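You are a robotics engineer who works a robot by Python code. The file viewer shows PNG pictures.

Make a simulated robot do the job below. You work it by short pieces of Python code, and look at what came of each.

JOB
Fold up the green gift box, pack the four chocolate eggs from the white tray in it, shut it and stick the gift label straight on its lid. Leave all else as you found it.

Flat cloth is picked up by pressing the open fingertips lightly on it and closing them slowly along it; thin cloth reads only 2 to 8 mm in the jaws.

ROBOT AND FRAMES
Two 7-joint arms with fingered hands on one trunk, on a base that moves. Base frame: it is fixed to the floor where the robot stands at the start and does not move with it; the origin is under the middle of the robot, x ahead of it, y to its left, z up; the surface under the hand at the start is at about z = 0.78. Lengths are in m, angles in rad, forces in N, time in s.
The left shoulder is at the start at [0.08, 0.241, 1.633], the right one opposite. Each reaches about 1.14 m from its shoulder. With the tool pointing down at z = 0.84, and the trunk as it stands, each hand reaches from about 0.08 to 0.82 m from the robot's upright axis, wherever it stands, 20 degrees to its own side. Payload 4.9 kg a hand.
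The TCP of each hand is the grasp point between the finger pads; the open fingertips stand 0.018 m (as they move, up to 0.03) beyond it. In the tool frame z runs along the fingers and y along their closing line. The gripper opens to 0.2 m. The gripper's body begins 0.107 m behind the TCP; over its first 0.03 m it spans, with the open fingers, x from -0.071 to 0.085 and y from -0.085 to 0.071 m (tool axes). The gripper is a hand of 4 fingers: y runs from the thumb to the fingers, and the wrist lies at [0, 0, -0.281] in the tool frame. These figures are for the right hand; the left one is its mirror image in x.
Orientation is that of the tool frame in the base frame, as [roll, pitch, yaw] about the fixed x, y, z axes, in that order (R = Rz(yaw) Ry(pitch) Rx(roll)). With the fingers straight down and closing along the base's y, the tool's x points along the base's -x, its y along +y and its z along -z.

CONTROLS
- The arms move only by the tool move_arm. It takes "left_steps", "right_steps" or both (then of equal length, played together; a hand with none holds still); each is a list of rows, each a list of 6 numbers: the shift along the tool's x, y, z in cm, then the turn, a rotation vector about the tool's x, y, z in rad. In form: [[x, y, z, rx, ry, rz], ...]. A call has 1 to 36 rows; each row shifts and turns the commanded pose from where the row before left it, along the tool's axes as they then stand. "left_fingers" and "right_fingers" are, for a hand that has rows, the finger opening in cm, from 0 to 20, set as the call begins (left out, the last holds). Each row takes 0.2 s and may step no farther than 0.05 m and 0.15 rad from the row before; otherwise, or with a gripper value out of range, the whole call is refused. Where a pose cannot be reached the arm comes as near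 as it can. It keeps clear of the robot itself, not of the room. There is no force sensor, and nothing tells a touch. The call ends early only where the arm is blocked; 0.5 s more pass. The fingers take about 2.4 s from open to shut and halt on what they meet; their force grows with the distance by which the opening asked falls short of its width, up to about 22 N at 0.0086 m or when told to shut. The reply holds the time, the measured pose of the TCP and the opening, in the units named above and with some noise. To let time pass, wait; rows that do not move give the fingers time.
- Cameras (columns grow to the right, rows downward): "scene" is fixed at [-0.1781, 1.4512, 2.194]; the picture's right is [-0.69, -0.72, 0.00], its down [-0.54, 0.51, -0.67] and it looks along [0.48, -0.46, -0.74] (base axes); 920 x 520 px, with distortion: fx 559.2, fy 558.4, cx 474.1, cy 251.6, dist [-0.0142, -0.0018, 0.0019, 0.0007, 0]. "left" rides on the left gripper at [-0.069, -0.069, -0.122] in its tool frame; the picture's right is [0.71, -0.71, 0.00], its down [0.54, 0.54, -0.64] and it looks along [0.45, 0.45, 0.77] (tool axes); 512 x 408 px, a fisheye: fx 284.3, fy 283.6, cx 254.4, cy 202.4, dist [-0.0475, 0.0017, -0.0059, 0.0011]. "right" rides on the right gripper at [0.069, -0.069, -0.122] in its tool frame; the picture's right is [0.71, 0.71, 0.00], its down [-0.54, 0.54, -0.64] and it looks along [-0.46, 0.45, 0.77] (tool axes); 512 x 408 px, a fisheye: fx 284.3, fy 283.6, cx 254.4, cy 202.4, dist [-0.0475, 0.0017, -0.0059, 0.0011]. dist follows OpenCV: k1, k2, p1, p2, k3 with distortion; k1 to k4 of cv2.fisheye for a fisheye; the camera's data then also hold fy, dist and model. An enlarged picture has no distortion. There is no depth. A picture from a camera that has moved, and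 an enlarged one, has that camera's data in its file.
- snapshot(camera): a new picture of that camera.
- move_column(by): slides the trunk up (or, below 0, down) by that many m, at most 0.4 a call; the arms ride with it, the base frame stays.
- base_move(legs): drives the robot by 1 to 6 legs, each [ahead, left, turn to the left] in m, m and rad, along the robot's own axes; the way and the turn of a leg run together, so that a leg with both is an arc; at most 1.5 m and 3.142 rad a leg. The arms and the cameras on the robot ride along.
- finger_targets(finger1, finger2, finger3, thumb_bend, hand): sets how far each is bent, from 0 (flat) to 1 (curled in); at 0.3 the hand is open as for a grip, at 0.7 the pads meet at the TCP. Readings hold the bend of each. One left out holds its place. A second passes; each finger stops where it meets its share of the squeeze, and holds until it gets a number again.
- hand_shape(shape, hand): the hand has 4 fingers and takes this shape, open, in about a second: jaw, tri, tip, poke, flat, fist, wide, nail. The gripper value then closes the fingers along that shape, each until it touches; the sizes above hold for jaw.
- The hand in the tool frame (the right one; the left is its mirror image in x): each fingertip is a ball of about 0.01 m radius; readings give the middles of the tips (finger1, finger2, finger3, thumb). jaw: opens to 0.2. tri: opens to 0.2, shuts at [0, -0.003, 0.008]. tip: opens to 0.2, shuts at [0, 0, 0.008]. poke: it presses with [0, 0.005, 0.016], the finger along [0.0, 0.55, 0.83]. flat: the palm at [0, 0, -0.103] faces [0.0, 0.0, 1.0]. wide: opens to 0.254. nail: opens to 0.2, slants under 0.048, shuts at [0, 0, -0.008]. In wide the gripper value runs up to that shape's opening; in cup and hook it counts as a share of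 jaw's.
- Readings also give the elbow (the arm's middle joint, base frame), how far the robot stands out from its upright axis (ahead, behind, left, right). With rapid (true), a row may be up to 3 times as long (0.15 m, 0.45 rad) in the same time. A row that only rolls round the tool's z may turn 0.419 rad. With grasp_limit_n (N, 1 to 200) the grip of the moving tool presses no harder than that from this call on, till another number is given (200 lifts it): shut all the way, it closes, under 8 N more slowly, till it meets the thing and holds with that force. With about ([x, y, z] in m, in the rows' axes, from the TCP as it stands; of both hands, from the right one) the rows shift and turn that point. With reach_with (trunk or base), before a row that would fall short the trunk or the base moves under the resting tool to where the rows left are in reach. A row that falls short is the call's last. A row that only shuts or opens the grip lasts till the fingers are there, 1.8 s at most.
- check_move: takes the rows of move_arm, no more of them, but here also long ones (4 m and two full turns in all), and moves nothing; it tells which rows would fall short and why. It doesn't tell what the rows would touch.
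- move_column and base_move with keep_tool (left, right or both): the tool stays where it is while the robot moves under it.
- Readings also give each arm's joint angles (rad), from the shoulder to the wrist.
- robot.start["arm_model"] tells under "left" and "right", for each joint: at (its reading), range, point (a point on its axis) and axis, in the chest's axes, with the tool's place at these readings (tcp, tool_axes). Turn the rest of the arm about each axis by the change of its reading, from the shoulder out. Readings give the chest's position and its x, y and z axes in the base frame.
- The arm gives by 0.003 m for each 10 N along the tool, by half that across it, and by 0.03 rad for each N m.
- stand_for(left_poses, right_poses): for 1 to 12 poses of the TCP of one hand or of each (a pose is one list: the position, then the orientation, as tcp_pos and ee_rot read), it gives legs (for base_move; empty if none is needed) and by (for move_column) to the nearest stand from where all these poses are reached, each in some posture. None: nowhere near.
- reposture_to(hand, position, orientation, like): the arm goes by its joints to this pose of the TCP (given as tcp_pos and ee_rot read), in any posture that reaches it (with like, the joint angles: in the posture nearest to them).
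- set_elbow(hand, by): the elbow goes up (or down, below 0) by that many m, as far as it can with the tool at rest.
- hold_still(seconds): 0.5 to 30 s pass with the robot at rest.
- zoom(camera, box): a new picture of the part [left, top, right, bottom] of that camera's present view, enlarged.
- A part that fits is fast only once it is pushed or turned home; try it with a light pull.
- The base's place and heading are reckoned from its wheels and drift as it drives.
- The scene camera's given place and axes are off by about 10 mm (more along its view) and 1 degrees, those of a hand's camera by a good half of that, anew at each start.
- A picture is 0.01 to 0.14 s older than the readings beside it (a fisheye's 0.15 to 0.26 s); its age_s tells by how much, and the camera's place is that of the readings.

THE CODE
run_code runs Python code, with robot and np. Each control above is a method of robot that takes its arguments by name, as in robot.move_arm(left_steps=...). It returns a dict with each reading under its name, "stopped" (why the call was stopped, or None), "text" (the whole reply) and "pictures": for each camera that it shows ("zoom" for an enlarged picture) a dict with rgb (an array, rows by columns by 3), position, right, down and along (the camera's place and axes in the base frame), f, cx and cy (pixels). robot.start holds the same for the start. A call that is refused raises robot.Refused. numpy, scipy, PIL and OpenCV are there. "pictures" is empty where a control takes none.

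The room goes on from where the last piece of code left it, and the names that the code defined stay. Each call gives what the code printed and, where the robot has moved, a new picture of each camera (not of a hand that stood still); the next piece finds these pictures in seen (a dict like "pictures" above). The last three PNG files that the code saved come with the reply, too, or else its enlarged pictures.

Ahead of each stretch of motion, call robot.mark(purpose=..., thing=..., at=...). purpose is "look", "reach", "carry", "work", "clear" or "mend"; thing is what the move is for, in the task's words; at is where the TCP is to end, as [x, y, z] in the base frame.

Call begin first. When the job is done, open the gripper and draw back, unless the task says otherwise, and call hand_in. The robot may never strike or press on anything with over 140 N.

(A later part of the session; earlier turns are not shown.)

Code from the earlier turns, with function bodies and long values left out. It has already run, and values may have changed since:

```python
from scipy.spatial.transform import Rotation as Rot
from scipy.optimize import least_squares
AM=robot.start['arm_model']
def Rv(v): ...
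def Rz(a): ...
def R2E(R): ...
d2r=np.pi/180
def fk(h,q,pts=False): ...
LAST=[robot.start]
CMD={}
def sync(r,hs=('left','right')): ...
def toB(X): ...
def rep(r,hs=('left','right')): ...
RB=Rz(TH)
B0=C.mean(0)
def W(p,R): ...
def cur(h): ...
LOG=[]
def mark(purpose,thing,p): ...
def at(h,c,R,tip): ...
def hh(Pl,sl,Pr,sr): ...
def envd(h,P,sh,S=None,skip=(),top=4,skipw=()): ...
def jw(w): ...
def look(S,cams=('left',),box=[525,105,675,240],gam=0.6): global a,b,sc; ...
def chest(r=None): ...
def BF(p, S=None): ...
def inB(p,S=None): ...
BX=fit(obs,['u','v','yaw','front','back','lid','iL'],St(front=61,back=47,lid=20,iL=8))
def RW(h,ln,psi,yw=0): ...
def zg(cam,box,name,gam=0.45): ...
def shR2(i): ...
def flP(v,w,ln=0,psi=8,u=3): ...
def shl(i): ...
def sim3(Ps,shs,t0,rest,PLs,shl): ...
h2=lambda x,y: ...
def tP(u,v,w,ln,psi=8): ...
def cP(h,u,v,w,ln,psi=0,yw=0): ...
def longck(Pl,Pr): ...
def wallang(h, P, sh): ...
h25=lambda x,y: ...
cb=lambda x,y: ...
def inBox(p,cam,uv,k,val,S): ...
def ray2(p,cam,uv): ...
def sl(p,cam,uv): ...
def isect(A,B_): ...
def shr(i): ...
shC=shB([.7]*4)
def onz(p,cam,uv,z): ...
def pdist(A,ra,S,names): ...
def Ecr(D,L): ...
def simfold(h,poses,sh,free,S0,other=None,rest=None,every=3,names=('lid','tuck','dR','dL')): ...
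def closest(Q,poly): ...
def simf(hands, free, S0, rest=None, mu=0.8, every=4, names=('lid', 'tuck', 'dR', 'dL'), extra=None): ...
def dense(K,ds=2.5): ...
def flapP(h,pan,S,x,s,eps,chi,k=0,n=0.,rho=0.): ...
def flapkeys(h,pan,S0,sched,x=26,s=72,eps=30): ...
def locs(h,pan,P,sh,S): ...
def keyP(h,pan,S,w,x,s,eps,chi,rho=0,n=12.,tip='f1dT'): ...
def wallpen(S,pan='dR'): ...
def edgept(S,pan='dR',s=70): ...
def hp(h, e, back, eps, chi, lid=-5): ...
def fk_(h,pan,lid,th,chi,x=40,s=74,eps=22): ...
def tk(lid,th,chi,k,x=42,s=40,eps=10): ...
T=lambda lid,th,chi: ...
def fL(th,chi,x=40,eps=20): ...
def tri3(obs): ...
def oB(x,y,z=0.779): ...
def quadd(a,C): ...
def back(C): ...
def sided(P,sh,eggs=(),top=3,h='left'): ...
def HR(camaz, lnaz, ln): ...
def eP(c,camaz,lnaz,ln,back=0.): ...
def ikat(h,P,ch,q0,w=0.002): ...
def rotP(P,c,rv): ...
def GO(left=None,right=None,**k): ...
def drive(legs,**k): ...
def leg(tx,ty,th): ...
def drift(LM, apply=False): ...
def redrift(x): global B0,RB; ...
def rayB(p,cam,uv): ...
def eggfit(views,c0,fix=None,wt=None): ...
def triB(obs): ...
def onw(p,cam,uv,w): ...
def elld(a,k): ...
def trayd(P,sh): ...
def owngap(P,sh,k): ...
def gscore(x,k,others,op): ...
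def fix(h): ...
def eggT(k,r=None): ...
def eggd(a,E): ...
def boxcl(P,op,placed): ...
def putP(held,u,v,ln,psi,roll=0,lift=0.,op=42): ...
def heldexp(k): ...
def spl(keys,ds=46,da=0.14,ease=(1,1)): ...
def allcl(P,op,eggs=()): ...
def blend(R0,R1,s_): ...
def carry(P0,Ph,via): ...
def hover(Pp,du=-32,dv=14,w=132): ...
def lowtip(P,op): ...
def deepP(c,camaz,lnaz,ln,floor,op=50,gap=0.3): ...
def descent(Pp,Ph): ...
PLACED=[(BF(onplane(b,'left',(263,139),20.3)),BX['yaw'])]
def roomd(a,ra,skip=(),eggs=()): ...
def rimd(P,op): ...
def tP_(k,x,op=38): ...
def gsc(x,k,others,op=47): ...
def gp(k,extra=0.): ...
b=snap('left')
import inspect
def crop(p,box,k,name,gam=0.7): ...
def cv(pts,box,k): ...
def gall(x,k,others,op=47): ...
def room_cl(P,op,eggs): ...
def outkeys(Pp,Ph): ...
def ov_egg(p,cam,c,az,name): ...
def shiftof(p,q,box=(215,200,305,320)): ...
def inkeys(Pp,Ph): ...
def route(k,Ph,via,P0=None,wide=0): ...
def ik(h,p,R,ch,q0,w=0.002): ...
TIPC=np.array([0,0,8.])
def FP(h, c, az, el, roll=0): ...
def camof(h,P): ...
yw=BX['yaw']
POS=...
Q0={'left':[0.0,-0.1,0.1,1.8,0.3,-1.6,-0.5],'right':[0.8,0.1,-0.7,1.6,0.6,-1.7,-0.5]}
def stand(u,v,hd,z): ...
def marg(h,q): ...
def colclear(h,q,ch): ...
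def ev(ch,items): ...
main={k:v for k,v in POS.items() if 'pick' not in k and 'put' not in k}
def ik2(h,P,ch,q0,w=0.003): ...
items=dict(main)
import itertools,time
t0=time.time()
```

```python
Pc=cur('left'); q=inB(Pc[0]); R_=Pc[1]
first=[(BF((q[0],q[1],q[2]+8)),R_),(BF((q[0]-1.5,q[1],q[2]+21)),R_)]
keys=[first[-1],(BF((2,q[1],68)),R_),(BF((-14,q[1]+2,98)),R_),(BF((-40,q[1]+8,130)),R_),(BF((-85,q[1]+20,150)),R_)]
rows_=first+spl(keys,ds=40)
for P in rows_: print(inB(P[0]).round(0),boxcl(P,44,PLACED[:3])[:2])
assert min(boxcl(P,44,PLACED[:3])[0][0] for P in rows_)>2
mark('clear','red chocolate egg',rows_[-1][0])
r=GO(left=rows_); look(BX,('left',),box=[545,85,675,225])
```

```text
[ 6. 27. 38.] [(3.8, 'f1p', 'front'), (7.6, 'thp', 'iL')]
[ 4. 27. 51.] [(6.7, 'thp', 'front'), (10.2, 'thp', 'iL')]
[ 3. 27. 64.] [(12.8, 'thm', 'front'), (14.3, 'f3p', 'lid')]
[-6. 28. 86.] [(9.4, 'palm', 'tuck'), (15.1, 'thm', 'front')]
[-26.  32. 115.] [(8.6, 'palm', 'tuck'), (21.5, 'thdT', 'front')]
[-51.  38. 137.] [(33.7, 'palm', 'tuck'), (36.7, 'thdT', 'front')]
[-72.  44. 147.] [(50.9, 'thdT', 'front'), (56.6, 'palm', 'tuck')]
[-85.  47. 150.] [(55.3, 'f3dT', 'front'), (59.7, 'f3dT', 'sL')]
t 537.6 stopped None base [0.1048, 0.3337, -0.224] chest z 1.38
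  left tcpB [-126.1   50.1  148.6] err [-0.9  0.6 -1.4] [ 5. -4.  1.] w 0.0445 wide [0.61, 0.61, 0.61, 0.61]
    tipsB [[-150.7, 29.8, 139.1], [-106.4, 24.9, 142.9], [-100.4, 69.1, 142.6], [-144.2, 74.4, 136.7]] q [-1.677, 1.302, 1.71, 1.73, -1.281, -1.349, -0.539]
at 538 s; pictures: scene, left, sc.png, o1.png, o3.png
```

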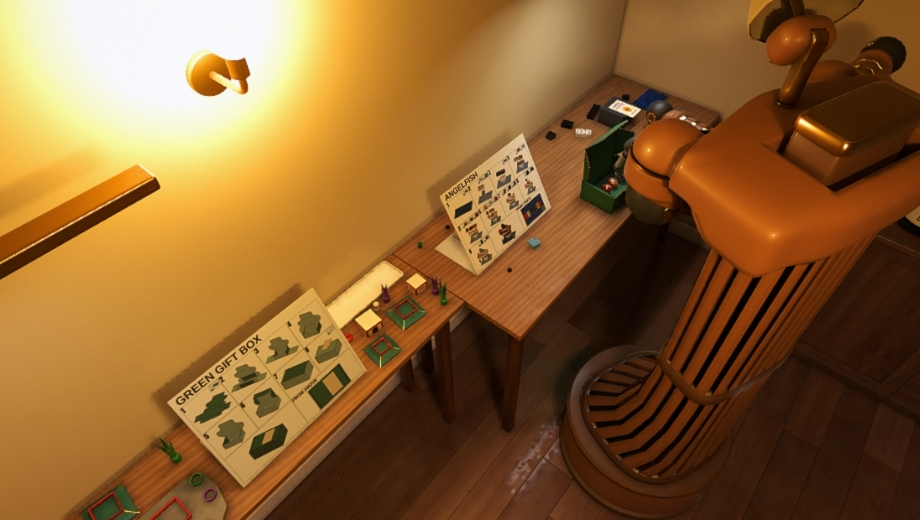

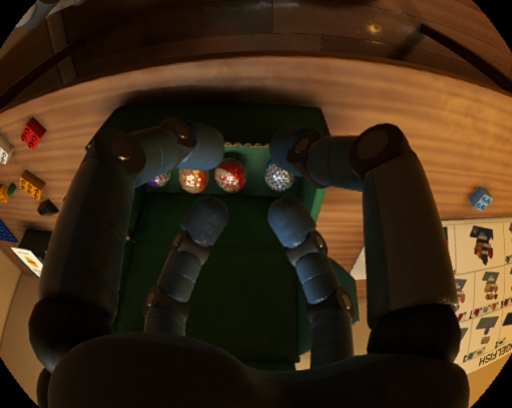

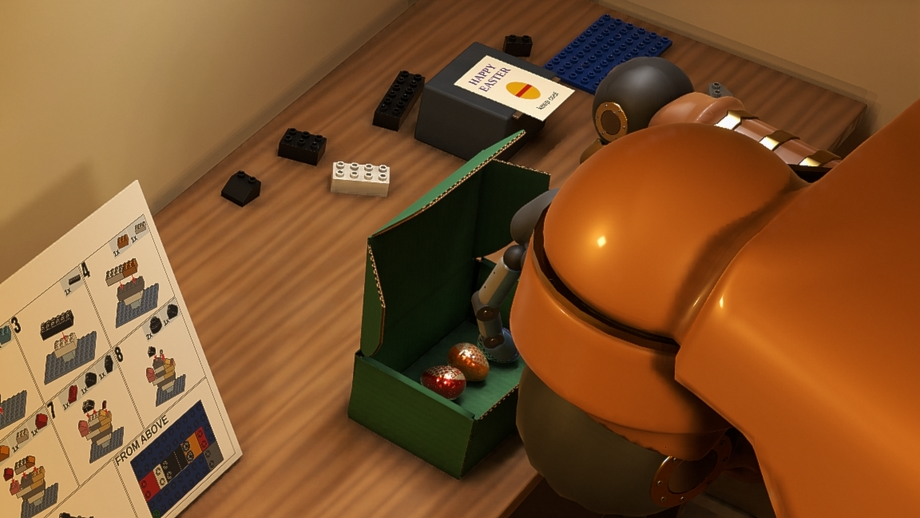

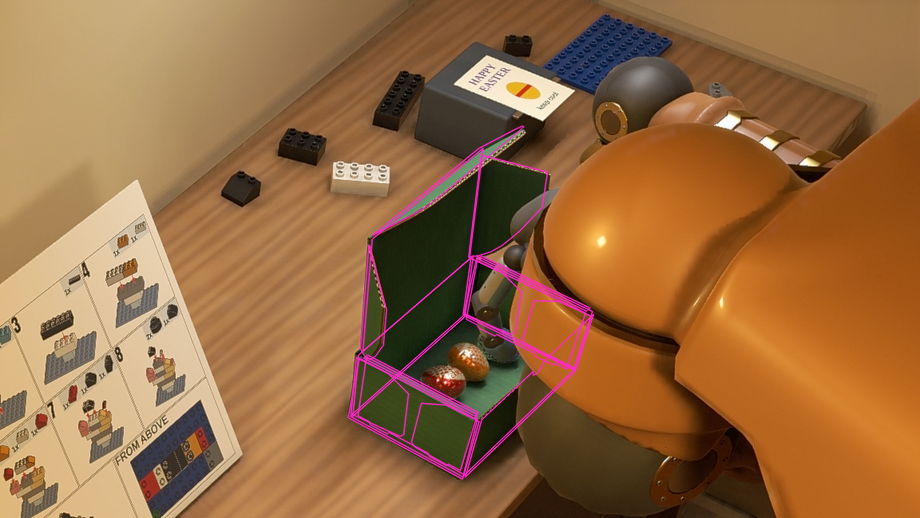

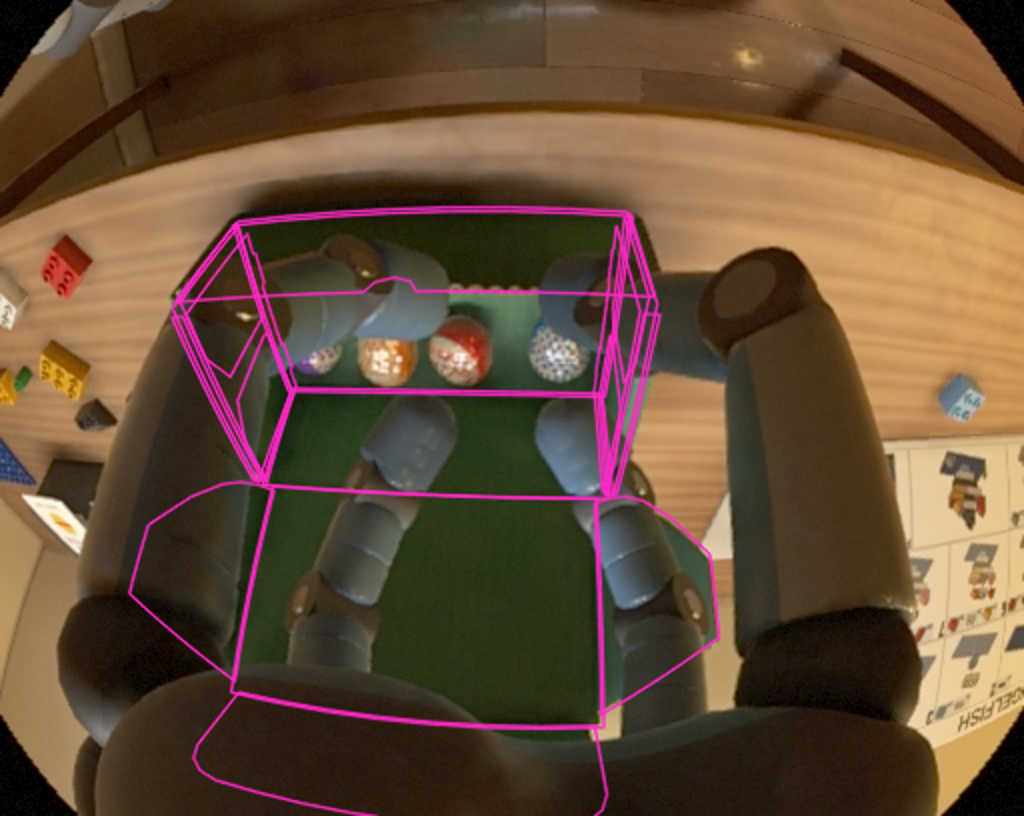

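```python
for nm,uv in (('blue',(279.5,176)),('red',(230.5,176)),('orange',(194,177)),('purple',(159,172))): print(nm,inB(onw(b,'left',uv,20.3)).round(0))
NEW=stand(-600,50,-5,1.56); print(np.round(NEW,3))
o=LAST[0]['robot x, y, heading']
def ridden(p_od,R_od,s_,dz):
    lg=leg(NEW[0],NEW[1],NEW[3]); th=lg[2]*s_; dp=Rz(o[2]+th/2)@np.array([lg[0],lg[1],0])*s_*np.sinc(th/2/np.pi)
    return Rz(th)@(p_od-[o[0],o[1],0])+[o[0],o[1],dz]+dp,Rz(th)@R_od
for s_ in (0,0.25,0.5,0.75,1):
    out=[]
    for h,sh in (('left',jw(44)),('right',shC)):
        p,R=ridden(*CMD[h],s_,0.18); P=(toB(p)*1000,RB.T@R); out+=[P[0].round(0),envd(h,P,sh,top=1)]
    e,_=ridden(np.array(LAST[0]['right_elbow']),np.eye(3),s_,0.18); print(s_,out,e.round(3))
print(LAST[0]['stands out'],LAST[0]['left_elbow'])
```

```text
blue [13. 74. 20.]
red [15. 19. 20.]
orange [ 17. -24.  20.]
purple [  9. -66.  20.]
[ 0.112 -0.083  1.56   0.146]
0 [array([-125.,   49.,  330.]), [(103.9, 'f3d', 'tuck')], array([-282.,  -39.,  258.]), [(219.1, 'f3dT', 'front')]] [ 0.136 -0.366  1.594]
0.25 [array([-126.,  -11.,  330.]), [(97.8, 'f2d', 'tuck')], array([-274., -114.,  258.]), [(209.8, 'f3dT', 'oR')]] [ 0.188 -0.464  1.594]
0.5 [array([-121.,  -72.,  330.]), [(88.2, 'f2dT', 'tuck')], array([-259., -188.,  258.]), [(214.7, 'f2dT', 'oR')]] [ 0.249 -0.557  1.594]
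0.75 [array([-110., -132.,  330.]), [(84.7, 'f3dT', 'tuck')], array([-237., -260.,  258.]), [(216.3, 'f2d', 'dR')]] [ 0.318 -0.644  1.594]
1 [array([ -94., -191.,  330.]), [(96.6, 'f3d', 'tuck')], array([-208., -330.,  258.]), [(216.3, 'thdT', 'BRICK')]] [ 0.394 -0.724  1.594]
[0.6, 0.3, 0.321, 0.769] [0.1327, 0.1337, 1.2559]
at 538 s; pictures: none, as the robot has not moved
```

```python
mark('reach','side flaps of the green gift box',BF((30,150,170)))
z0=LAST[0]['chest position'][2]
r=robot.move_column(by=0.18,keep_tool='left'); LOG.append(r); LAST[0]=r; sync(r,('right',)); rep(r); print(r['text'][:300])
r=robot.set_elbow(hand='right',by=-0.35); LOG.append(r); rep(r); print(r['right_elbow'],r['left_elbow'],r['stands out']); print(r['text'][:300])
```

```text
t 540.9 stopped None base [0.1048, 0.3337, -0.224] chest z 1.5596
  left tcpB [-125.9   49.9  148.5] err [-0.6  0.5 -1.5] [ 5. -4.  1.] w 0.0446 wide [0.61, 0.61, 0.61, 0.61]
    tipsB [[-150.4, 29.6, 139.0], [-106.2, 24.7, 142.8], [-100.1, 68.9, 142.5], [-144.0, 74.2, 136.6]] q [-1.621, 1.1, 1.857, 1.47, -1.121, -1.138, -0.436]
  right tcpB [-284.2  -38.2  255.8] err [0. 0. 0.] [0. 0. 0.] w 0.0 wide [0.69, 0.7, 0.69, 0.7]
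    tipsB [[-283.0, -25.4, 249.2], [-273.1, -34.7, 252.2], [-276.6, -46.6, 246.2], [-287.2, -38.0, 244.5]] q [1.386, 1.723, -2.546, 2.292, 0.529, -0.295, 0.74]
t: 540.9
left_tcp_pos: [0.5728, 0.0265, 0.9275]
left_ee_rot: [3.032, -0.068, 0.897]
left_grip_width: 0.0446
left_shape: wide
left_bend: [0.61, 0.61, 0.61, 0.61]
left_fingertips: [[-0.0324, 0.0001, 0.0074], [-0.0004, 0.0312, 0.0092], [0.0315, 0.0, 0.0082], [-0.0001, -0.0314, 0.0085]]
left_joint angle
t 543.1 stopped None base [0.1048, 0.3337, -0.224] chest z 1.5617
  left tcpB [-125.8   49.8  148.7] err [-0.6  0.4 -1.3] [ 5. -4.  1.] w 0.0446 wide [0.61, 0.61, 0.61, 0.61]
    tipsB [[-150.3, 29.5, 139.2], [-106.1, 24.6, 143.0], [-100.1, 68.8, 142.7], [-143.9, 74.1, 136.8]] q [-1.62, 1.098, 1.857, 1.464, -1.121, -1.138, -0.436]
  right tcpB [-284.2  -37.8  255.9] err [-0.   0.4  0.1] [ 2.  2. -1.] w 0.0 wide [0.69, 0.7, 0.69, 0.7]
    tipsB [[-283.0, -25.0, 249.4], [-273.1, -34.2, 252.3], [-276.6, -46.2, 246.3], [-287.2, -37.5, 244.6]] q [1.857, 1.257, -2.215, 2.288, 1.072, -0.855, -0.176]
[-0.047, -0.2992, 1.4013] [0.1683, 0.1625, 1.3494] [0.601, 0.3, 0.325, 0.748]
t: 543.1
left_tcp_pos: [0.5729, 0.0264, 0.9277]
left_ee_rot: [3.032, -0.068, 0.897]
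left_grip_width: 0.0446
left_shape: wide
left_bend: [0.61, 0.61, 0.61, 0.61]
left_fingertips: [[-0.0324, 0.0001, 0.0074], [-0.0004, 0.0312, 0.0092], [0.0315, 0.0, 0.0082], [-0.0001, -0.0314, 0.0085]]
left_joint angle
at 543 s; pictures: scene, right
```

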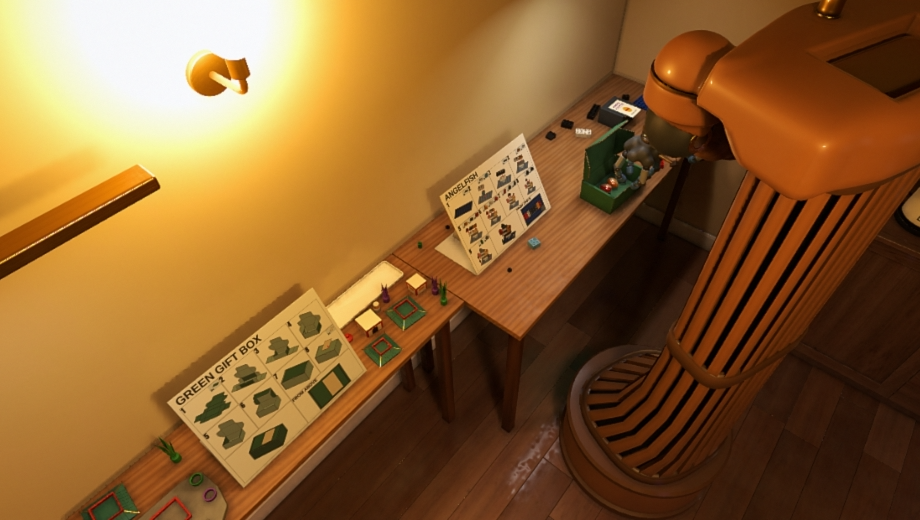

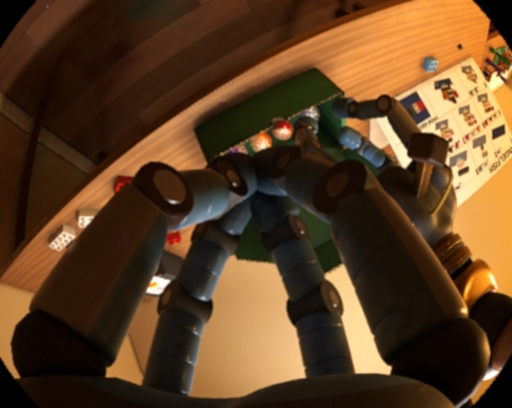

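```python
dth=NEW[3]-o[2]
Rt=Rz(-dth)@RW('right',48,10); Pt=(np.array([-295,-70,255.]),Rt)
q,e1=ik2('right',Pt,chest(),Q0['right']); T_,RT_,Pts=fk('right',q,True); print(q.round(2),e1,np.round(Pts[3],3),np.round(Pts[5],3),colclear('right',q,chest()))
# straight joint path, as a rough guide
q0=np.array(LAST[0]['right_joint angles']); c=chest()
for s_ in np.linspace(0,1,7):
    T_,RT_=fk('right',q0+(q-q0)*s_); P=(toB(Rz(c[3])@T_+c[:3])*1000,RB.T@Rz(c[3])@RT_); print(P[0].round(0),envd('right',P,shC,top=1),hh(cur('left'),jw(44),P,shC))
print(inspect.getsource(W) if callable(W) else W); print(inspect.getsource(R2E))
```

```text
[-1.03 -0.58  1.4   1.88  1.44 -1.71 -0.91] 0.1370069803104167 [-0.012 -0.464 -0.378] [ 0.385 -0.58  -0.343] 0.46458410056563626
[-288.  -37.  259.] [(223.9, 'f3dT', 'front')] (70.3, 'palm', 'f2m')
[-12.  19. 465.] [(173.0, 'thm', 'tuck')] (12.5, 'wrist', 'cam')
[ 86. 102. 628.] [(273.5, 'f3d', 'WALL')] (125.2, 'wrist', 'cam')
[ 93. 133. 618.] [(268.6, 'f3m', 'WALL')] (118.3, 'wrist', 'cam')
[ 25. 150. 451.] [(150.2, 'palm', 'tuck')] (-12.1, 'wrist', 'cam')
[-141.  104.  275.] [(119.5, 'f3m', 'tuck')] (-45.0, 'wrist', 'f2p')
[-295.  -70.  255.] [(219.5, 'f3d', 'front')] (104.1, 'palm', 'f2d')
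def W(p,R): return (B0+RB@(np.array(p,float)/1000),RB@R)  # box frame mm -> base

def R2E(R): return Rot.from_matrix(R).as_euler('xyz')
at 543 s; pictures: none, as the robot has not moved
```

```python
def family(h,P,ch,q3s,seed):
    Rc=Rz(ch[3]); pc=Rc.T@(B0+RB@(P[0]/1000)-np.array(ch[:3])); Rq=Rc.T@RB@P[1]; rg=np.array(AM[h]['range']); out=[]; q0=np.array(seed,float)
    for q3 in q3s:
        def f(q): T_,RT_=fk(h,q); return np.r_[T_-pc,0.3*Rot.from_matrix(RT_@Rq.T).as_rotvec(),0.3*(q[2]-q3)]
        s=least_squares(f,q0); q0=s.x; T_,RT_,Pts=fk(h,q0,True); out.append((q0.copy(),s.cost,Pts[3]))
    return out
for ln,ps in ((48,10),(35,20)):
  Pt=(np.array([-295,-60,255.]),Rz(-dth)@RW('right',ln,ps))
  for q,cst,e in family('right',Pt,chest(),np.arange(-2.2,0.3,0.3),LAST[0]['right_joint angles']): print(ln,q.round(2),round(cst,6),e.round(2),marg('right',q).min().round(2))
```

```text
48 [ 1.75  1.31 -2.2   1.9   2.07 -0.87 -1.06] 0.0 [ 0.03 -0.66 -0.14] 0.12
48 [ 2.03  0.83 -1.9   1.9   1.61 -1.42 -0.89] 0.0 [-0.03 -0.54 -0.31] -0.16
48 [ 2.23  0.25 -1.6   1.9   1.17 -2.04 -1.  ] 0.0 [ 0.04 -0.35 -0.43] -0.36
48 [ 2.08  0.06 -1.3   1.9   0.98 -2.22 -1.12] 0.0 [ 0.09 -0.29 -0.44] -0.22
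48 [ 1.81  0.03 -1.    1.9   0.94 -2.25 -1.14] 0.0 [ 0.1  -0.28 -0.45] -0.24
48 [ 1.52  0.02 -0.7   1.9   0.93 -2.26 -1.15] 0.0 [ 0.1  -0.28 -0.45] -0.25
48 [ 1.22  0.02 -0.4   1.9   0.92 -2.27 -1.16] 0.0 [ 0.11 -0.28 -0.45] -0.26
48 [ 0.93  0.02 -0.1   1.9   0.92 -2.27 -1.16] 0.0 [ 0.11 -0.28 -0.45] -0.26
48 [ 0.63  0.02  0.2   1.9   0.91 -2.28 -1.16] 0.0 [ 0.11 -0.27 -0.45] -0.27
35 [ 1.89  1.27 -2.2   2.11  1.57 -0.75 -0.78] 0.0 [-0.03 -0.65 -0.15] -0.02
35 [ 2.39  0.47 -1.91  2.09  1.15 -1.7  -0.99] 4.1e-05 [-0.04 -0.4  -0.4 ] -0.52
35 [ 2.38  0.05 -1.61  2.02  0.85 -2.15 -1.23] 0.000627 [ 0.09 -0.28 -0.45] -0.51
35 [ 2.39 -0.41 -1.28  2.08  0.23 -2.37 -1.79] 0.00014 [ 0.22 -0.15 -0.41] -0.52
35 [ 1.97 -0.22 -1.    2.11  0.55 -2.25 -1.51] 0.0 [ 0.14 -0.18 -0.44] -0.24
35 [ 1.6  -0.14 -0.7   2.11  0.67 -2.18 -1.4 ] 0.0 [ 0.1  -0.21 -0.45] -0.18
35 [ 1.26 -0.12 -0.4   2.11  0.73 -2.15 -1.35] 0.0 [ 0.09 -0.22 -0.45] -0.14
35 [ 0.93 -0.11 -0.1   2.11  0.77 -2.12 -1.31] 0.0 [ 0.07 -0.23 -0.45] -0.11
35 [ 0.61 -0.11  0.2   2.11  0.8  -2.09 -1.28] 0.0 [ 0.06 -0.24 -0.45] -0.09
at 543 s; pictures: none, as the robot has not moved
```

```python
for ln,ps,w_ in ((48,10,165),(48,20,165),(50,25,175)):
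  Pt=(np.array([-290,-80,w_*1.]),Rz(-dth)@RW('right',ln,ps))
  for q,cst,e in family('right',Pt,chest(),np.arange(-2.2,-0.3,0.3),LAST[0]['right_joint angles']): print(ln,ps,q.round(2),round(cst,6),e.round(2),marg('right',q).min().round(2))
```

```text
48 10 [ 1.73  1.13 -2.2   1.66  2.02 -0.94 -1.18] 0.0 [ 0.05 -0.63 -0.21] 0.14
48 10 [ 1.99  0.73 -1.9   1.66  1.55 -1.41 -1.07] 0.0 [-0.   -0.52 -0.34] -0.12
48 10 [ 2.14  0.3  -1.6   1.66  1.14 -1.87 -1.17] 0.0 [ 0.04 -0.37 -0.43] -0.27
48 10 [ 2.03  0.11 -1.3   1.66  0.92 -2.04 -1.29] 0.0 [ 0.08 -0.31 -0.44] -0.16
48 10 [ 1.78  0.06 -1.    1.66  0.86 -2.09 -1.33] 0.0 [ 0.1  -0.3  -0.44] -0.08
48 10 [ 1.5   0.05 -0.7   1.66  0.83 -2.11 -1.35] 0.0 [ 0.11 -0.29 -0.44] -0.1
48 10 [ 1.22  0.04 -0.4   1.66  0.81 -2.12 -1.36] 0.0 [ 0.11 -0.29 -0.44] -0.11
48 20 [ 1.84  1.08 -2.2   1.69  1.98 -0.89 -1.34] 0.0 [ 0.01 -0.62 -0.23] 0.03
48 20 [ 2.16  0.6  -1.9   1.69  1.46 -1.46 -1.25] 0.0 [-0.03 -0.46 -0.37] -0.3
48 20 [ 2.45  0.03 -1.6   1.68  0.89 -2.04 -1.49] 1.1e-05 [ 0.09 -0.28 -0.45] -0.58
48 20 [ 2.23 -0.06 -1.3   1.69  0.78 -2.1  -1.56] 0.0 [ 0.12 -0.25 -0.45] -0.37
48 20 [ 1.9  -0.03 -1.    1.69  0.82 -2.08 -1.53] 0.0 [ 0.1  -0.26 -0.45] -0.07
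48 20 [ 1.59 -0.02 -0.7   1.69  0.84 -2.07 -1.52] 0.0 [ 0.1  -0.26 -0.45] -0.06
48 20 [ 1.28 -0.02 -0.4   1.69  0.84 -2.07 -1.52] 0.0 [ 0.1  -0.27 -0.45] -0.06
50 25 [ 1.88  1.07 -2.2   1.7   2.04 -0.9  -1.47] 0.0 [-0.01 -0.61 -0.24] -0.01
50 25 [ 2.22  0.58 -1.9   1.7   1.5  -1.47 -1.34] 0.0 [-0.03 -0.45 -0.38] -0.35
50 25 [ 2.48  0.03 -1.6   1.67  0.95 -2.04 -1.55] 2.4e-05 [ 0.09 -0.28 -0.45] -0.61
50 25 [ 2.3  -0.09 -1.3   1.7   0.8  -2.14 -1.64] 0.0 [ 0.13 -0.24 -0.45] -0.43
50 25 [ 1.94 -0.04 -1.    1.7   0.87 -2.09 -1.59] 0.0 [ 0.11 -0.26 -0.45] -0.08
50 25 [ 1.63 -0.03 -0.7   1.7   0.89 -2.08 -1.58] 0.0 [ 0.1  -0.26 -0.45] -0.07
50 25 [ 1.32 -0.02 -0.4   1.7   0.91 -2.07 -1.58] 0.0 [ 0.1  -0.26 -0.45] -0.06
at 543 s; pictures: none, as the robot has not moved
```

```python
for ln,ps,w_ in ((20,12,175),(30,15,170)):
  Pt=(np.array([-280,-60,w_*1.]),Rz(-dth)@RW('right',ln,ps))
  for q,cst,e in family('right',Pt,chest(),np.arange(-2.2,-0.1,0.3),LAST[0]['right_joint angles']): print(ln,ps,q.round(2),round(cst,6),e.round(2),marg('right',q).min().round(2))
  print(hh(cur('left'),jw(44),Pt,shC),envd('right',Pt,shC,top=2))
```

```text
20 12 [ 1.8   1.09 -2.2   2.07  1.06 -0.99 -0.35] 0.0 [ 0.02 -0.62 -0.23] 0.06
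20 12 [ 2.18  0.47 -1.95  2.01  0.83 -1.66 -0.81] 0.000417 [-0.   -0.42 -0.4 ] -0.31
20 12 [ 2.17  0.05 -1.61  1.93  0.49 -2.01 -1.18] 0.001535 [ 0.1  -0.28 -0.45] -0.31
20 12 [ 2.18 -0.41 -1.25  1.99 -0.05 -2.08 -1.73] 0.000672 [ 0.2  -0.12 -0.41] -0.31
20 12 [ 1.92 -0.41 -1.    2.07  0.03 -2.   -1.71] 0.0 [ 0.16 -0.1  -0.42] -0.06
20 12 [ 1.45 -0.24 -0.7   2.07  0.26 -1.97 -1.44] 0.0 [ 0.09 -0.16 -0.44] 0.04
20 12 [ 1.08 -0.19 -0.4   2.07  0.35 -1.94 -1.35] 0.0 [ 0.07 -0.19 -0.45] 0.07
20 12 [ 0.73 -0.17 -0.1   2.07  0.41 -1.91 -1.28] 0.0 [ 0.05 -0.21 -0.45] 0.1
(67.4, 'f1p', 'f2m') [(161.1, 'f2dT', 'front'), (163.8, 'f3d', 'oR')]
30 15 [ 1.87  1.07 -2.2   1.98  1.32 -0.89 -0.67] 0.0 [-0.   -0.61 -0.23] 0.0
30 15 [ 2.29  0.43 -1.93  1.92  0.99 -1.65 -1.  ] 0.000245 [-0.01 -0.4  -0.41] -0.42
30 15 [ 2.28  0.04 -1.61  1.84  0.66 -2.01 -1.29] 0.00107 [ 0.09 -0.28 -0.45] -0.41
30 15 [ 2.28 -0.37 -1.26  1.9   0.14 -2.15 -1.76] 0.000432 [ 0.2  -0.15 -0.42] -0.42
30 15 [ 1.97 -0.32 -1.    1.98  0.27 -2.08 -1.67] 0.0 [ 0.15 -0.14 -0.43] -0.1
30 15 [ 1.53 -0.19 -0.7   1.98  0.46 -2.01 -1.49] 0.0 [ 0.1  -0.18 -0.44] -0.01
30 15 [ 1.18 -0.15 -0.4   1.98  0.53 -1.98 -1.41] 0.0 [ 0.08 -0.21 -0.45] 0.03
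30 15 [ 0.83 -0.14 -0.1   1.98  0.59 -1.95 -1.36] 0.0 [ 0.06 -0.22 -0.45] 0.06
(71.3, 'f1p', 'f2m') [(158.1, 'f3d', 'front'), (159.9, 'f3d', 'oR')]
at 543 s; pictures: none, as the robot has not moved
```

```python
Pt=(np.array([-290,-70,135.]),Rz(-dth)@RW('right',25,18))
fam=family('right',Pt,chest(),np.arange(-2.2,-0.1,0.15),LAST[0]['right_joint angles'])
q0=np.array(LAST[0]['right_joint angles']); c=chest()
for q,cst,e in fam[7::2]:
    print(q.round(2),e.round(2),marg('right',q).min().round(2))
    o_=[]
    for s_ in np.linspace(0,1,9):
        T_,RT_=fk('right',q0+(q-q0)*s_); P=(toB(Rz(c[3])@T_+c[:3])*1000,RB.T@Rz(c[3])@RT_); o_.append((P[0].round(0).tolist(),envd('right',P,shC,top=1)[0][0],hh(cur('left'),jw(44),P,shC)[0]))
    print('   ',o_)
```

```text
[ 2.3  -0.52 -1.11  1.9  -0.05 -2.   -2.02] [ 0.24 -0.11 -0.4 ] -0.44
    [([-288.0, -37.0, 259.0], 223.9, 70.3), ([-231.0, -86.0, 272.0], 183.8, 71.4), ([-200.0, -148.0, 287.0], 163.7, 110.2), ([-200.0, -209.0, 294.0], 185.1, 157.5), ([-227.0, -254.0, 284.0], 214.4, 197.9), ([-266.0, -268.0, 253.0], 229.5, 215.4), ([-299.0, -243.0, 209.0], 207.5, 211.4), ([-308.0, -179.0, 164.0], 186.5, 173.8), ([-284.0, -85.0, 139.0], 145.1, 93.4)]
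[ 2.76 -1.1  -0.85  1.96 -0.67 -1.7  -2.75] [ 0.44 -0.13 -0.23] -0.9
    [([-288.0, -37.0, 259.0], 223.9, 70.3), ([-208.0, -112.0, 294.0], 168.4, 84.2), ([-187.0, -217.0, 337.0], 197.1, 155.9), ([-235.0, -318.0, 358.0], 287.1, 233.4), ([-328.0, -377.0, 337.0], 330.7, 298.4), ([-418.0, -369.0, 273.0], 332.3, 322.3), ([-455.0, -294.0, 190.0], 302.3, 304.4), ([-409.0, -181.0, 131.0], 241.9, 226.2), ([-290.0, -70.0, 135.0], 150.8, 87.2)]
[ 3.2  -1.46 -0.55  1.96 -1.   -1.26 -3.15] [ 0.51 -0.29 -0.08] -1.34
    [([-288.0, -37.0, 259.0], 223.9, 70.3), ([-197.0, -147.0, 322.0], 172.4, 110.3), ([-216.0, -297.0, 394.0], 282.0, 219.2), ([-346.0, -419.0, 422.0], 408.4, 331.4), ([-523.0, -449.0, 375.0], 469.0, 382.4), ([-647.0, -374.0, 264.0], 480.8, 402.4), ([-640.0, -239.0, 144.0], 427.9, 366.0), ([-499.0, -121.0, 85.0], 301.0, 248.1), ([-290.0, -70.0, 135.0], 150.8, 87.2)]
[ 3.58 -1.62 -0.25  1.96 -1.15 -0.87 -3.39] [ 0.48 -0.44 -0.01] -1.71
    [([-288.0, -37.0, 259.0], 223.9, 70.3), ([-199.0, -182.0, 348.0], 196.9, 147.0), ([-275.0, -365.0, 445.0], 375.3, 289.5), ([-496.0, -472.0, 473.0], 521.3, 406.5), ([-738.0, -430.0, 397.0], 606.1, 464.9), ([-853.0, -266.0, 246.0], 612.7, 454.8), ([-770.0, -93.0, 101.0], 517.6, 379.7), ([-541.0, -19.0, 50.0], 329.7, 248.5), ([-290.0, -70.0, 135.0], 150.8, 87.2)]
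at 543 s; pictures: none, as the robot has not moved
```

```python
fam=family('right',Pt,chest(),[-0.1,-0.4,-0.7,-0.9],[0.8,-0.15,-0.1,2.0,0.4,-1.9,-1.35])
for q,cst,e in fam:
    print(q.round(2),e.round(2),marg('right',q).min().round(2))
    o_=[]
    for s_ in np.linspace(0,1,9):
        T_,RT_=fk('right',q0+(q-q0)*s_); P=(toB(Rz(c[3])@T_+c[:3])*1000,RB.T@Rz(c[3])@RT_); o_.append((P[0].round(0).tolist(),envd('right',P,shC,top=1)[0][0],hh(cur('left'),jw(44),P,shC)[0]))
    print('   ',o_)
```

```text
[ 0.86 -0.2  -0.1   1.96  0.52 -1.81 -1.46] [ 0.05 -0.2  -0.45] 0.19
    [([-288.0, -37.0, 259.0], 223.9, 70.3), ([-164.0, -74.0, 328.0], 137.7, 44.7), ([-78.0, -106.0, 403.0], 131.4, 70.3), ([-34.0, -141.0, 458.0], 177.7, 113.4), ([-26.0, -176.0, 472.0], 197.6, 144.6), ([-48.0, -200.0, 435.0], 176.9, 152.4), ([-98.0, -197.0, 352.0], 134.4, 143.6), ([-177.0, -154.0, 242.0], 133.6, 105.3), ([-290.0, -70.0, 135.0], 150.8, 87.2)]
[ 1.22 -0.21 -0.4   1.96  0.45 -1.85 -1.54] [ 0.07 -0.18 -0.44] 0.16
    [([-288.0, -37.0, 259.0], 223.9, 70.3), ([-184.0, -76.0, 312.0], 150.0, 49.0), ([-113.0, -117.0, 369.0], 124.2, 81.0), ([-77.0, -159.0, 410.0], 148.7, 114.5), ([-75.0, -199.0, 420.0], 171.3, 147.1), ([-100.0, -222.0, 389.0], 172.1, 161.9), ([-146.0, -216.0, 320.0], 161.8, 154.3), ([-210.0, -167.0, 227.0], 157.8, 129.8), ([-290.0, -70.0, 135.0], 150.8, 87.2)]
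[ 1.62 -0.27 -0.7   1.96  0.35 -1.9  -1.65] [ 0.11 -0.15 -0.44] 0.11
    [([-288.0, -37.0, 259.0], 223.9, 70.3), ([-204.0, -78.0, 296.0], 163.8, 54.8), ([-148.0, -125.0, 335.0], 130.1, 83.0), ([-124.0, -174.0, 363.0], 144.8, 119.2), ([-129.0, -216.0, 366.0], 171.8, 151.6), ([-158.0, -238.0, 338.0], 190.1, 174.2), ([-200.0, -227.0, 281.0], 184.2, 173.1), ([-246.0, -172.0, 207.0], 164.5, 144.3), ([-290.0, -70.0, 135.0], 150.8, 87.2)]
[ 1.95 -0.39 -0.9   1.96  0.19 -1.94 -1.82] [ 0.16 -0.12 -0.42] -0.08
    [([-288.0, -37.0, 259.0], 223.9, 70.3), ([-217.0, -80.0, 285.0], 173.8, 61.5), ([-173.0, -133.0, 314.0], 143.8, 89.6), ([-159.0, -188.0, 332.0], 159.5, 132.3), ([-174.0, -232.0, 330.0], 192.1, 167.9), ([-209.0, -252.0, 301.0], 210.2, 195.4), ([-248.0, -235.0, 250.0], 211.2, 197.0), ([-279.0, -174.0, 188.0], 174.7, 160.6), ([-290.0, -70.0, 135.0], 150.8, 87.2)]
at 543 s; pictures: none, as the robot has not moved
```

```python
Pt=(np.array([-300,-85,135.]),Rz(-dth)@RW('right',25,18))
q=family('right',Pt,chest(),[-0.1,-0.5],[0.8,-0.15,-0.1,2.0,0.4,-1.9,-1.35])[-1][0]; print(q.round(2))
pw,Rw=W(*Pt)
try:
    r=robot.reposture_to(hand='right',position=[float(x) for x in pw],orientation=[float(x) for x in R2E(Rw)],like=[float(x) for x in q])
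    LOG.append(r); CMD['right']=(pw,Rw); rep(r); print(r['right_elbow'],r['stands out'])
except robot.Refused as e: print('refused',e)
```

```text
[ 1.37 -0.2  -0.5   1.94  0.44 -1.88 -1.58]
refused it found no way there; nothing moved
at 543 s; pictures: scene
```

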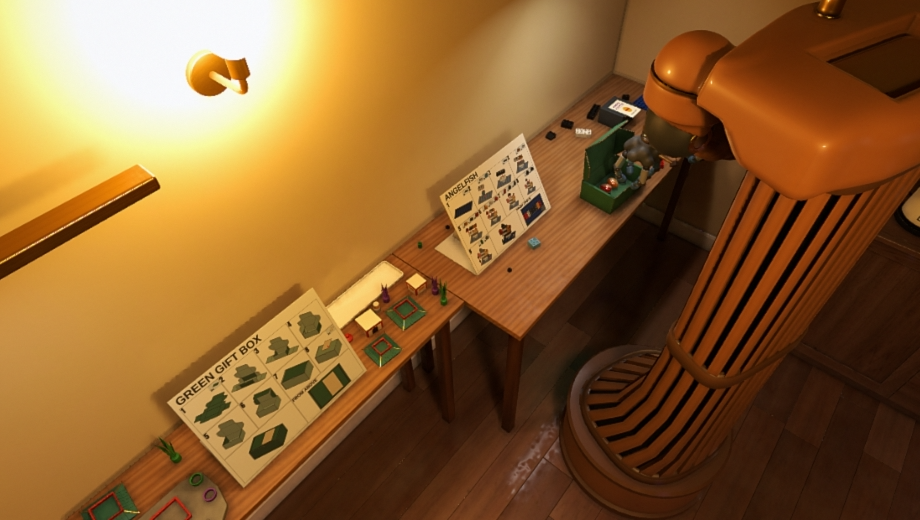

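```python
def famall(h,P,ch,seeds):
    out=[]
    for sd in seeds:
        for sg in (1,-1):
            for q,cst,e in family(h,P,ch,sd[2]+sg*np.arange(0,2.7,0.3),sd):
                if cst>1e-7: continue
                m=marg(h,q).min()
                if m>0.05: out.append((round(float(q[2]),1),round(float(m),2),round(float(colclear(h,q,ch)),2)))
    return sorted(set(out))
def brief(o): 
    D={}
    for a_,m,c_ in o:
        if a_ not in D or min(m,0.3)+c_>min(D[a_][0],0.3)+D[a_][1]: D[a_]=(m,c_)
    return ' '.join('%.1f:%.2f/%.2f'%(k,*v) for k,v in sorted(D.items()))
ch=stand(-600,150,-15,1.56); print(np.round(ch,3))
sR=[[1.2,1.2,-2.1,1.9,0.8,-1.0,-0.3],[0.8,0.1,-0.6,1.7,0.6,-1.7,-0.5]]; sL=[[-1.2,1.0,1.8,1.5,-0.8,-1.2,-0.4],[0.0,-0.1,0.0,1.8,0.3,-1.6,-0.5]]
for k,(h,P) in items.items(): print(k,brief(famall(h,P,ch,sR if h=='right' else sL)))
```

```text
[ 0.088  0.014  1.56  -0.028]
L flap0 -2.1:0.47/0.63 -1.8:0.56/0.55 -1.5:0.52/0.46 -1.2:0.48/0.40 -0.9:0.39/0.36 -0.6:0.33/0.35 -0.3:0.29/0.33 0.0:0.26/0.32 0.3:0.23/0.31 0.6:0.19/0.30 0.9:0.14/0.29 1.2:0.07/0.28 2.1:0.06/0.42 2.4:0.17/0.50
L flap1 -2.4:0.17/0.56 -2.1:0.47/0.56 -1.2:0.33/0.23 -0.9:0.37/0.25 -0.6:0.39/0.26 -0.3:0.40/0.26 0.0:0.41/0.27 0.3:0.42/0.27 0.6:0.43/0.27 0.9:0.44/0.28 1.2:0.15/0.49
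L back -2.4:0.17/0.53 -2.1:0.47/0.52 -1.8:0.77/0.51 -1.5:0.82/0.48 -1.2:0.75/0.45 -0.9:0.68/0.43 -0.6:0.64/0.40 -0.3:0.62/0.37 0.0:0.62/0.35 0.3:0.62/0.34 0.6:0.64/0.32 0.9:0.68/0.31 1.2:0.75/0.31 1.5:0.82/0.32 1.8:0.77/0.34 2.1:0.47/0.37 2.4:0.17/0.41
L press -2.4:0.17/0.58 -2.1:0.47/0.57 -1.8:0.77/0.54 -1.5:0.63/0.48 -1.2:0.51/0.42 -0.9:0.45/0.37 -0.6:0.41/0.34 -0.3:0.39/0.31 0.0:0.38/0.29 0.3:0.37/0.27 0.6:0.37/0.25 0.9:0.37/0.22 1.2:0.40/0.20 1.5:0.48/0.20 1.8:0.64/0.24 2.1:0.47/0.31 2.4:0.17/0.37
R flap0 -2.1:0.31/0.63 -1.8:0.73/0.60 -1.5:0.68/0.56 -1.2:0.51/0.51 -0.9:0.38/0.47 -0.6:0.28/0.45 -0.3:0.20/0.42 -0.0:0.13/0.41 0.3:0.07/0.39 2.1:0.17/0.49
R flap1 -2.4:0.17/0.62 -2.1:0.47/0.61 -1.8:0.76/0.55 -1.5:0.61/0.46 -1.2:0.44/0.40 -0.9:0.35/0.37 -0.6:0.29/0.35 -0.3:0.25/0.33 -0.0:0.22/0.32 0.3:0.19/0.31 0.6:0.15/0.30 0.9:0.11/0.28 1.2:0.06/0.27 2.1:0.22/0.40
R tuck0 -2.4:0.17/0.43 -2.1:0.47/0.43 -1.2:0.38/0.17 -0.9:0.36/0.22 -0.6:0.35/0.23 -0.3:0.35/0.24 0.0:0.35/0.25 0.3:0.34/0.25 0.6:0.34/0.26 0.9:0.34/0.27 2.1:0.21/0.18
R tuck1 -2.4:0.17/0.31 -0.6:0.66/0.14 -0.3:0.66/0.20 -0.0:0.66/0.24 0.3:0.66/0.26 0.6:0.20/0.29
pk -1.5:0.20/0.52 -1.2:0.57/0.50 -0.9:0.66/0.48 -0.6:0.66/0.46 -0.3:0.66/0.45 -0.0:0.66/0.44 0.3:0.66/0.43 0.6:0.66/0.43 0.9:0.66/0.43 1.2:0.66/0.44 1.5:0.66/0.46 1.8:0.65/0.48 2.1:0.47/0.51
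pt -0.3:0.69/0.19 -0.0:0.73/0.25
at 543 s; pictures: none, as the robot has not moved
```

```python
NEW=ch; keepL=CMD['left']; lg=leg(NEW[0],NEW[1],NEW[3]); print(lg)
r=robot.base_move(legs=[lg],keep_tool='left'); LOG.append(r); LAST[0]=r; sync(r,('left','right')); rep(r); print(r['right_elbow'],r['left_elbow'],r['stands out'])
look(BX,('left','right'),box=[545,85,675,225])
```

```text
[0.023965630171213833, -0.31954694082165824, 0.19562042004366806]
t 550.1 stopped None base [0.0842, 0.0051, -0.029] chest z 1.5636
  left tcpB [-130.7   40.2  149.9] err [0. 0. 0.] [0. 0. 0.] w 0.0446 wide [0.61, 0.61, 0.61, 0.61]
    tipsB [[-155.4, 20.1, 140.4], [-111.2, 14.8, 144.1], [-104.8, 59.0, 143.9], [-148.6, 64.6, 138.1]] q [-1.71, 0.944, 2.033, 1.944, -0.752, -1.34, -1.1]
  right tcpB [-286.  -298.2  255.9] err [0. 0. 0.] [0. 0. 0.] w 0.0 wide [0.69, 0.7, 0.69, 0.7]
    tipsB [[-287.3, -285.3, 249.4], [-275.9, -292.5, 252.3], [-277.0, -304.9, 246.3], [-289.1, -298.4, 244.6]] q [1.859, 1.258, -2.217, 2.288, 1.072, -0.852, -0.178]
[0.0581, -0.6459, 1.4011] [0.1508, -0.1071, 1.2837] [0.553, 0.3, 0.334, 0.747]
at 550 s; pictures: scene, right, left, o1.png, o3.png, o2.png
```

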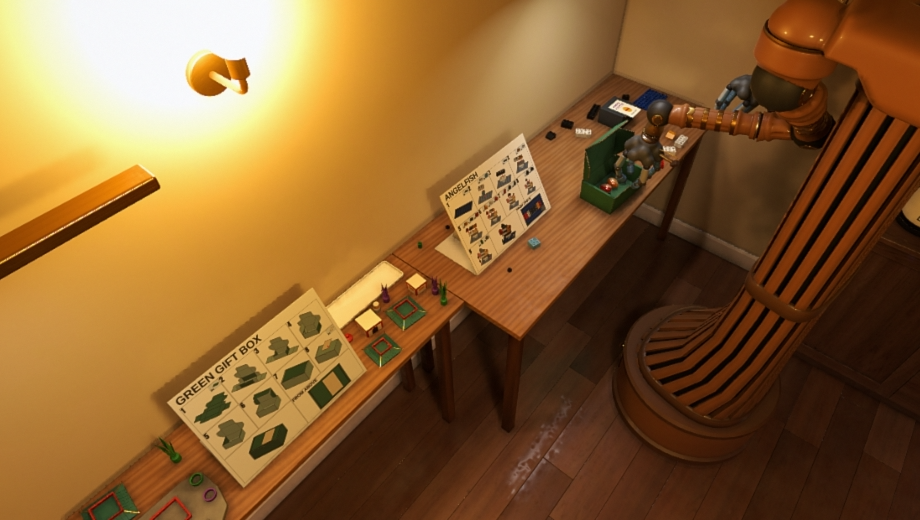

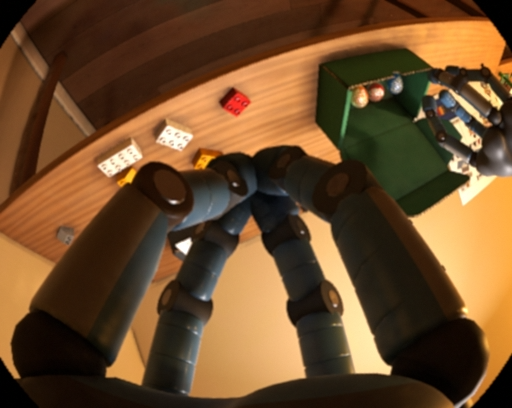

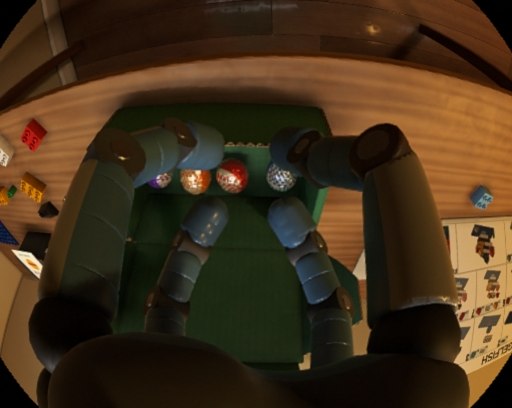

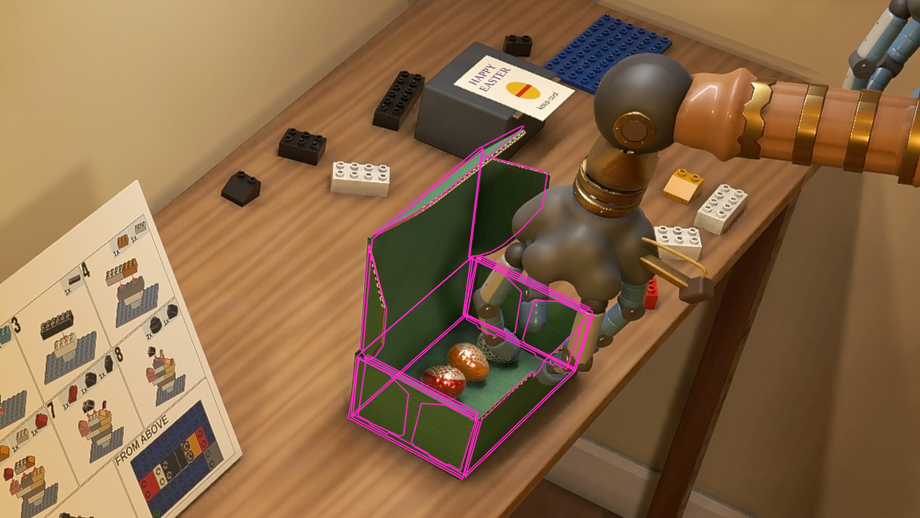

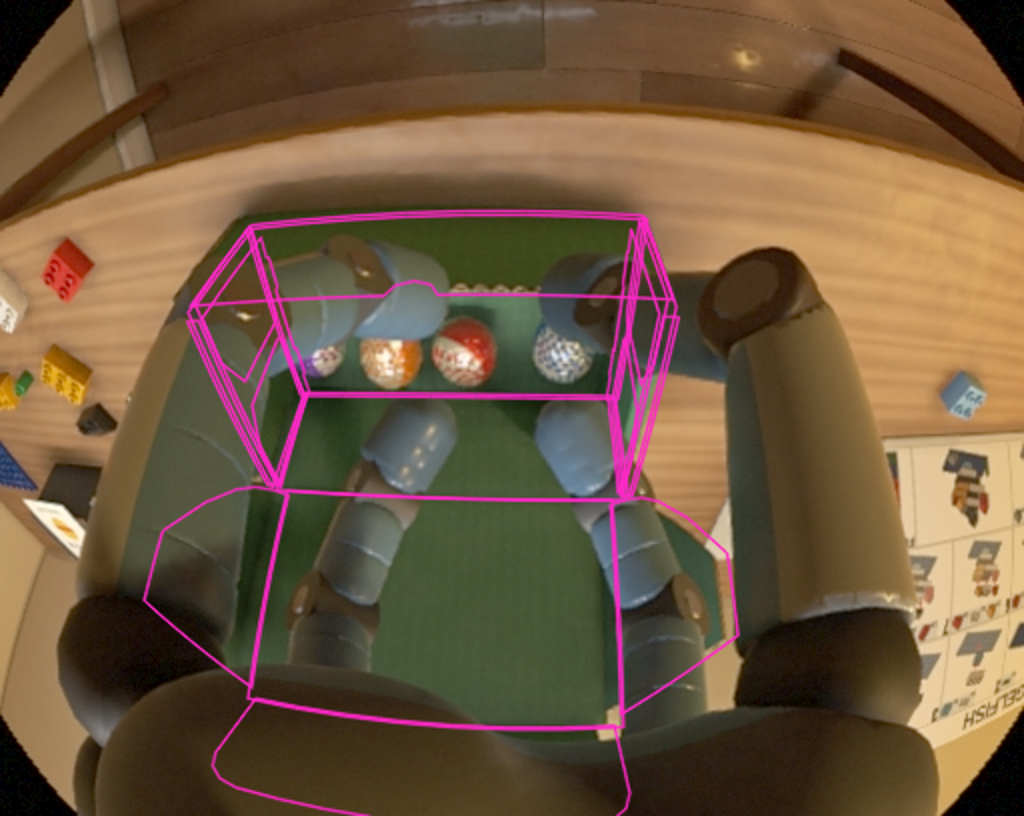

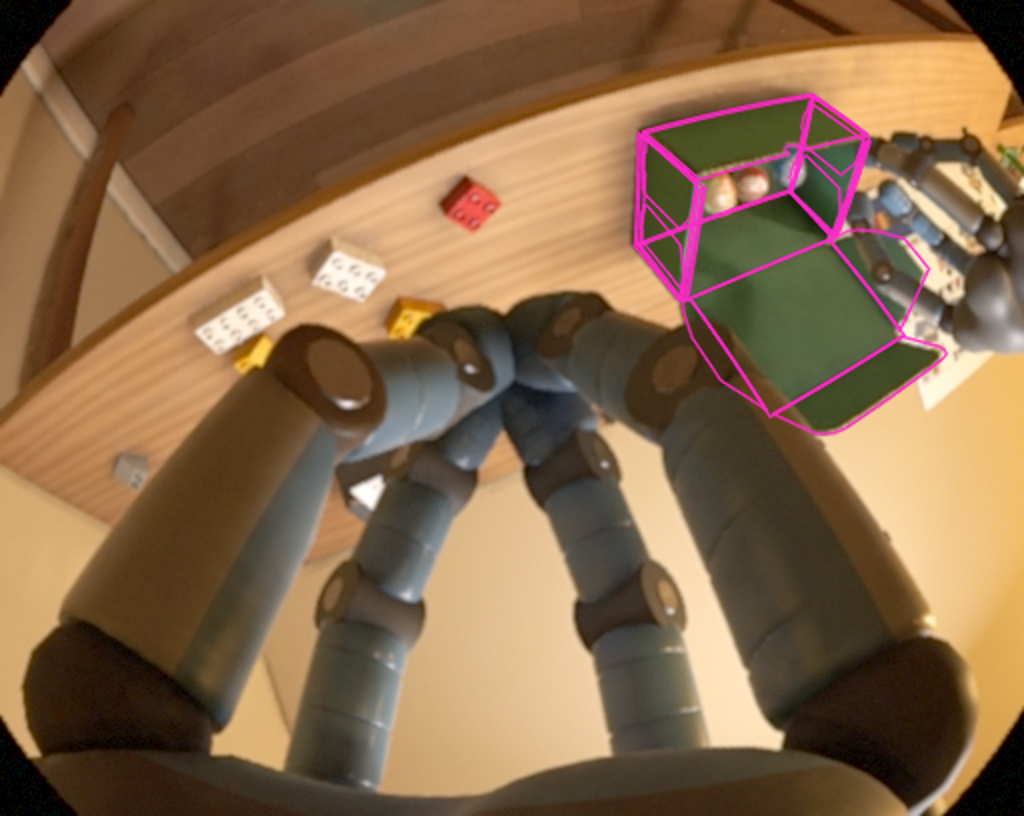

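```python
zr=zg('right',[300,30,490,230],'a.png',0.6); zl=zg('left',[70,60,400,390],'b.png',0.5); zs=zg('scene',[570,115,670,220],'c.png',0.5)
```

```text
at 550 s; pictures: a.png, b.png, c.png
```

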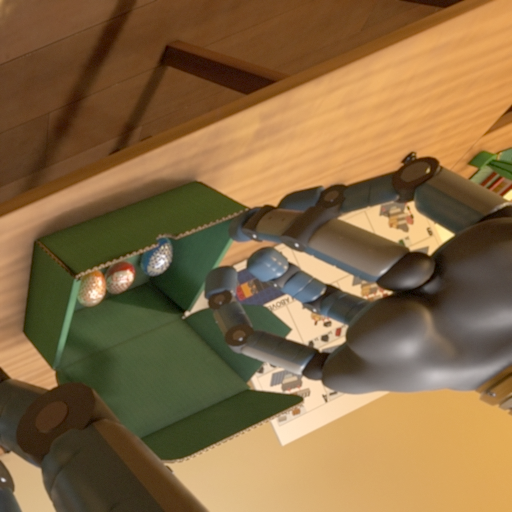

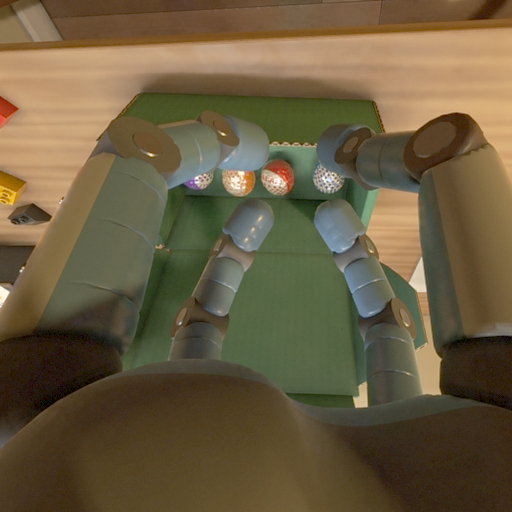

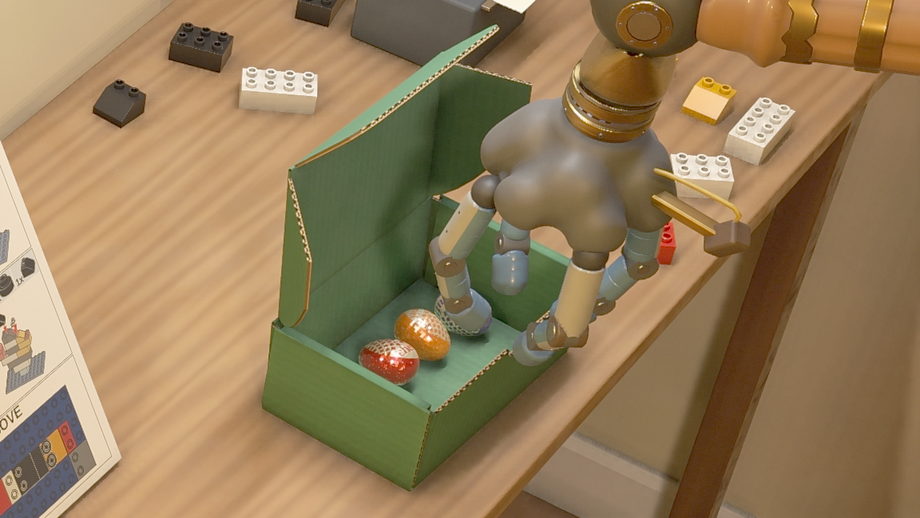

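```python
zl2=zg('left',[452,167,512,227],'a.png',0.7); zs2=zg('scene',[514,228,554,258],'b.png',0.7); zr2=zg('right',[90,80,260,200],'c.png',0.8)
```

```text
at 550 s; pictures: a.png, b.png, c.png
```

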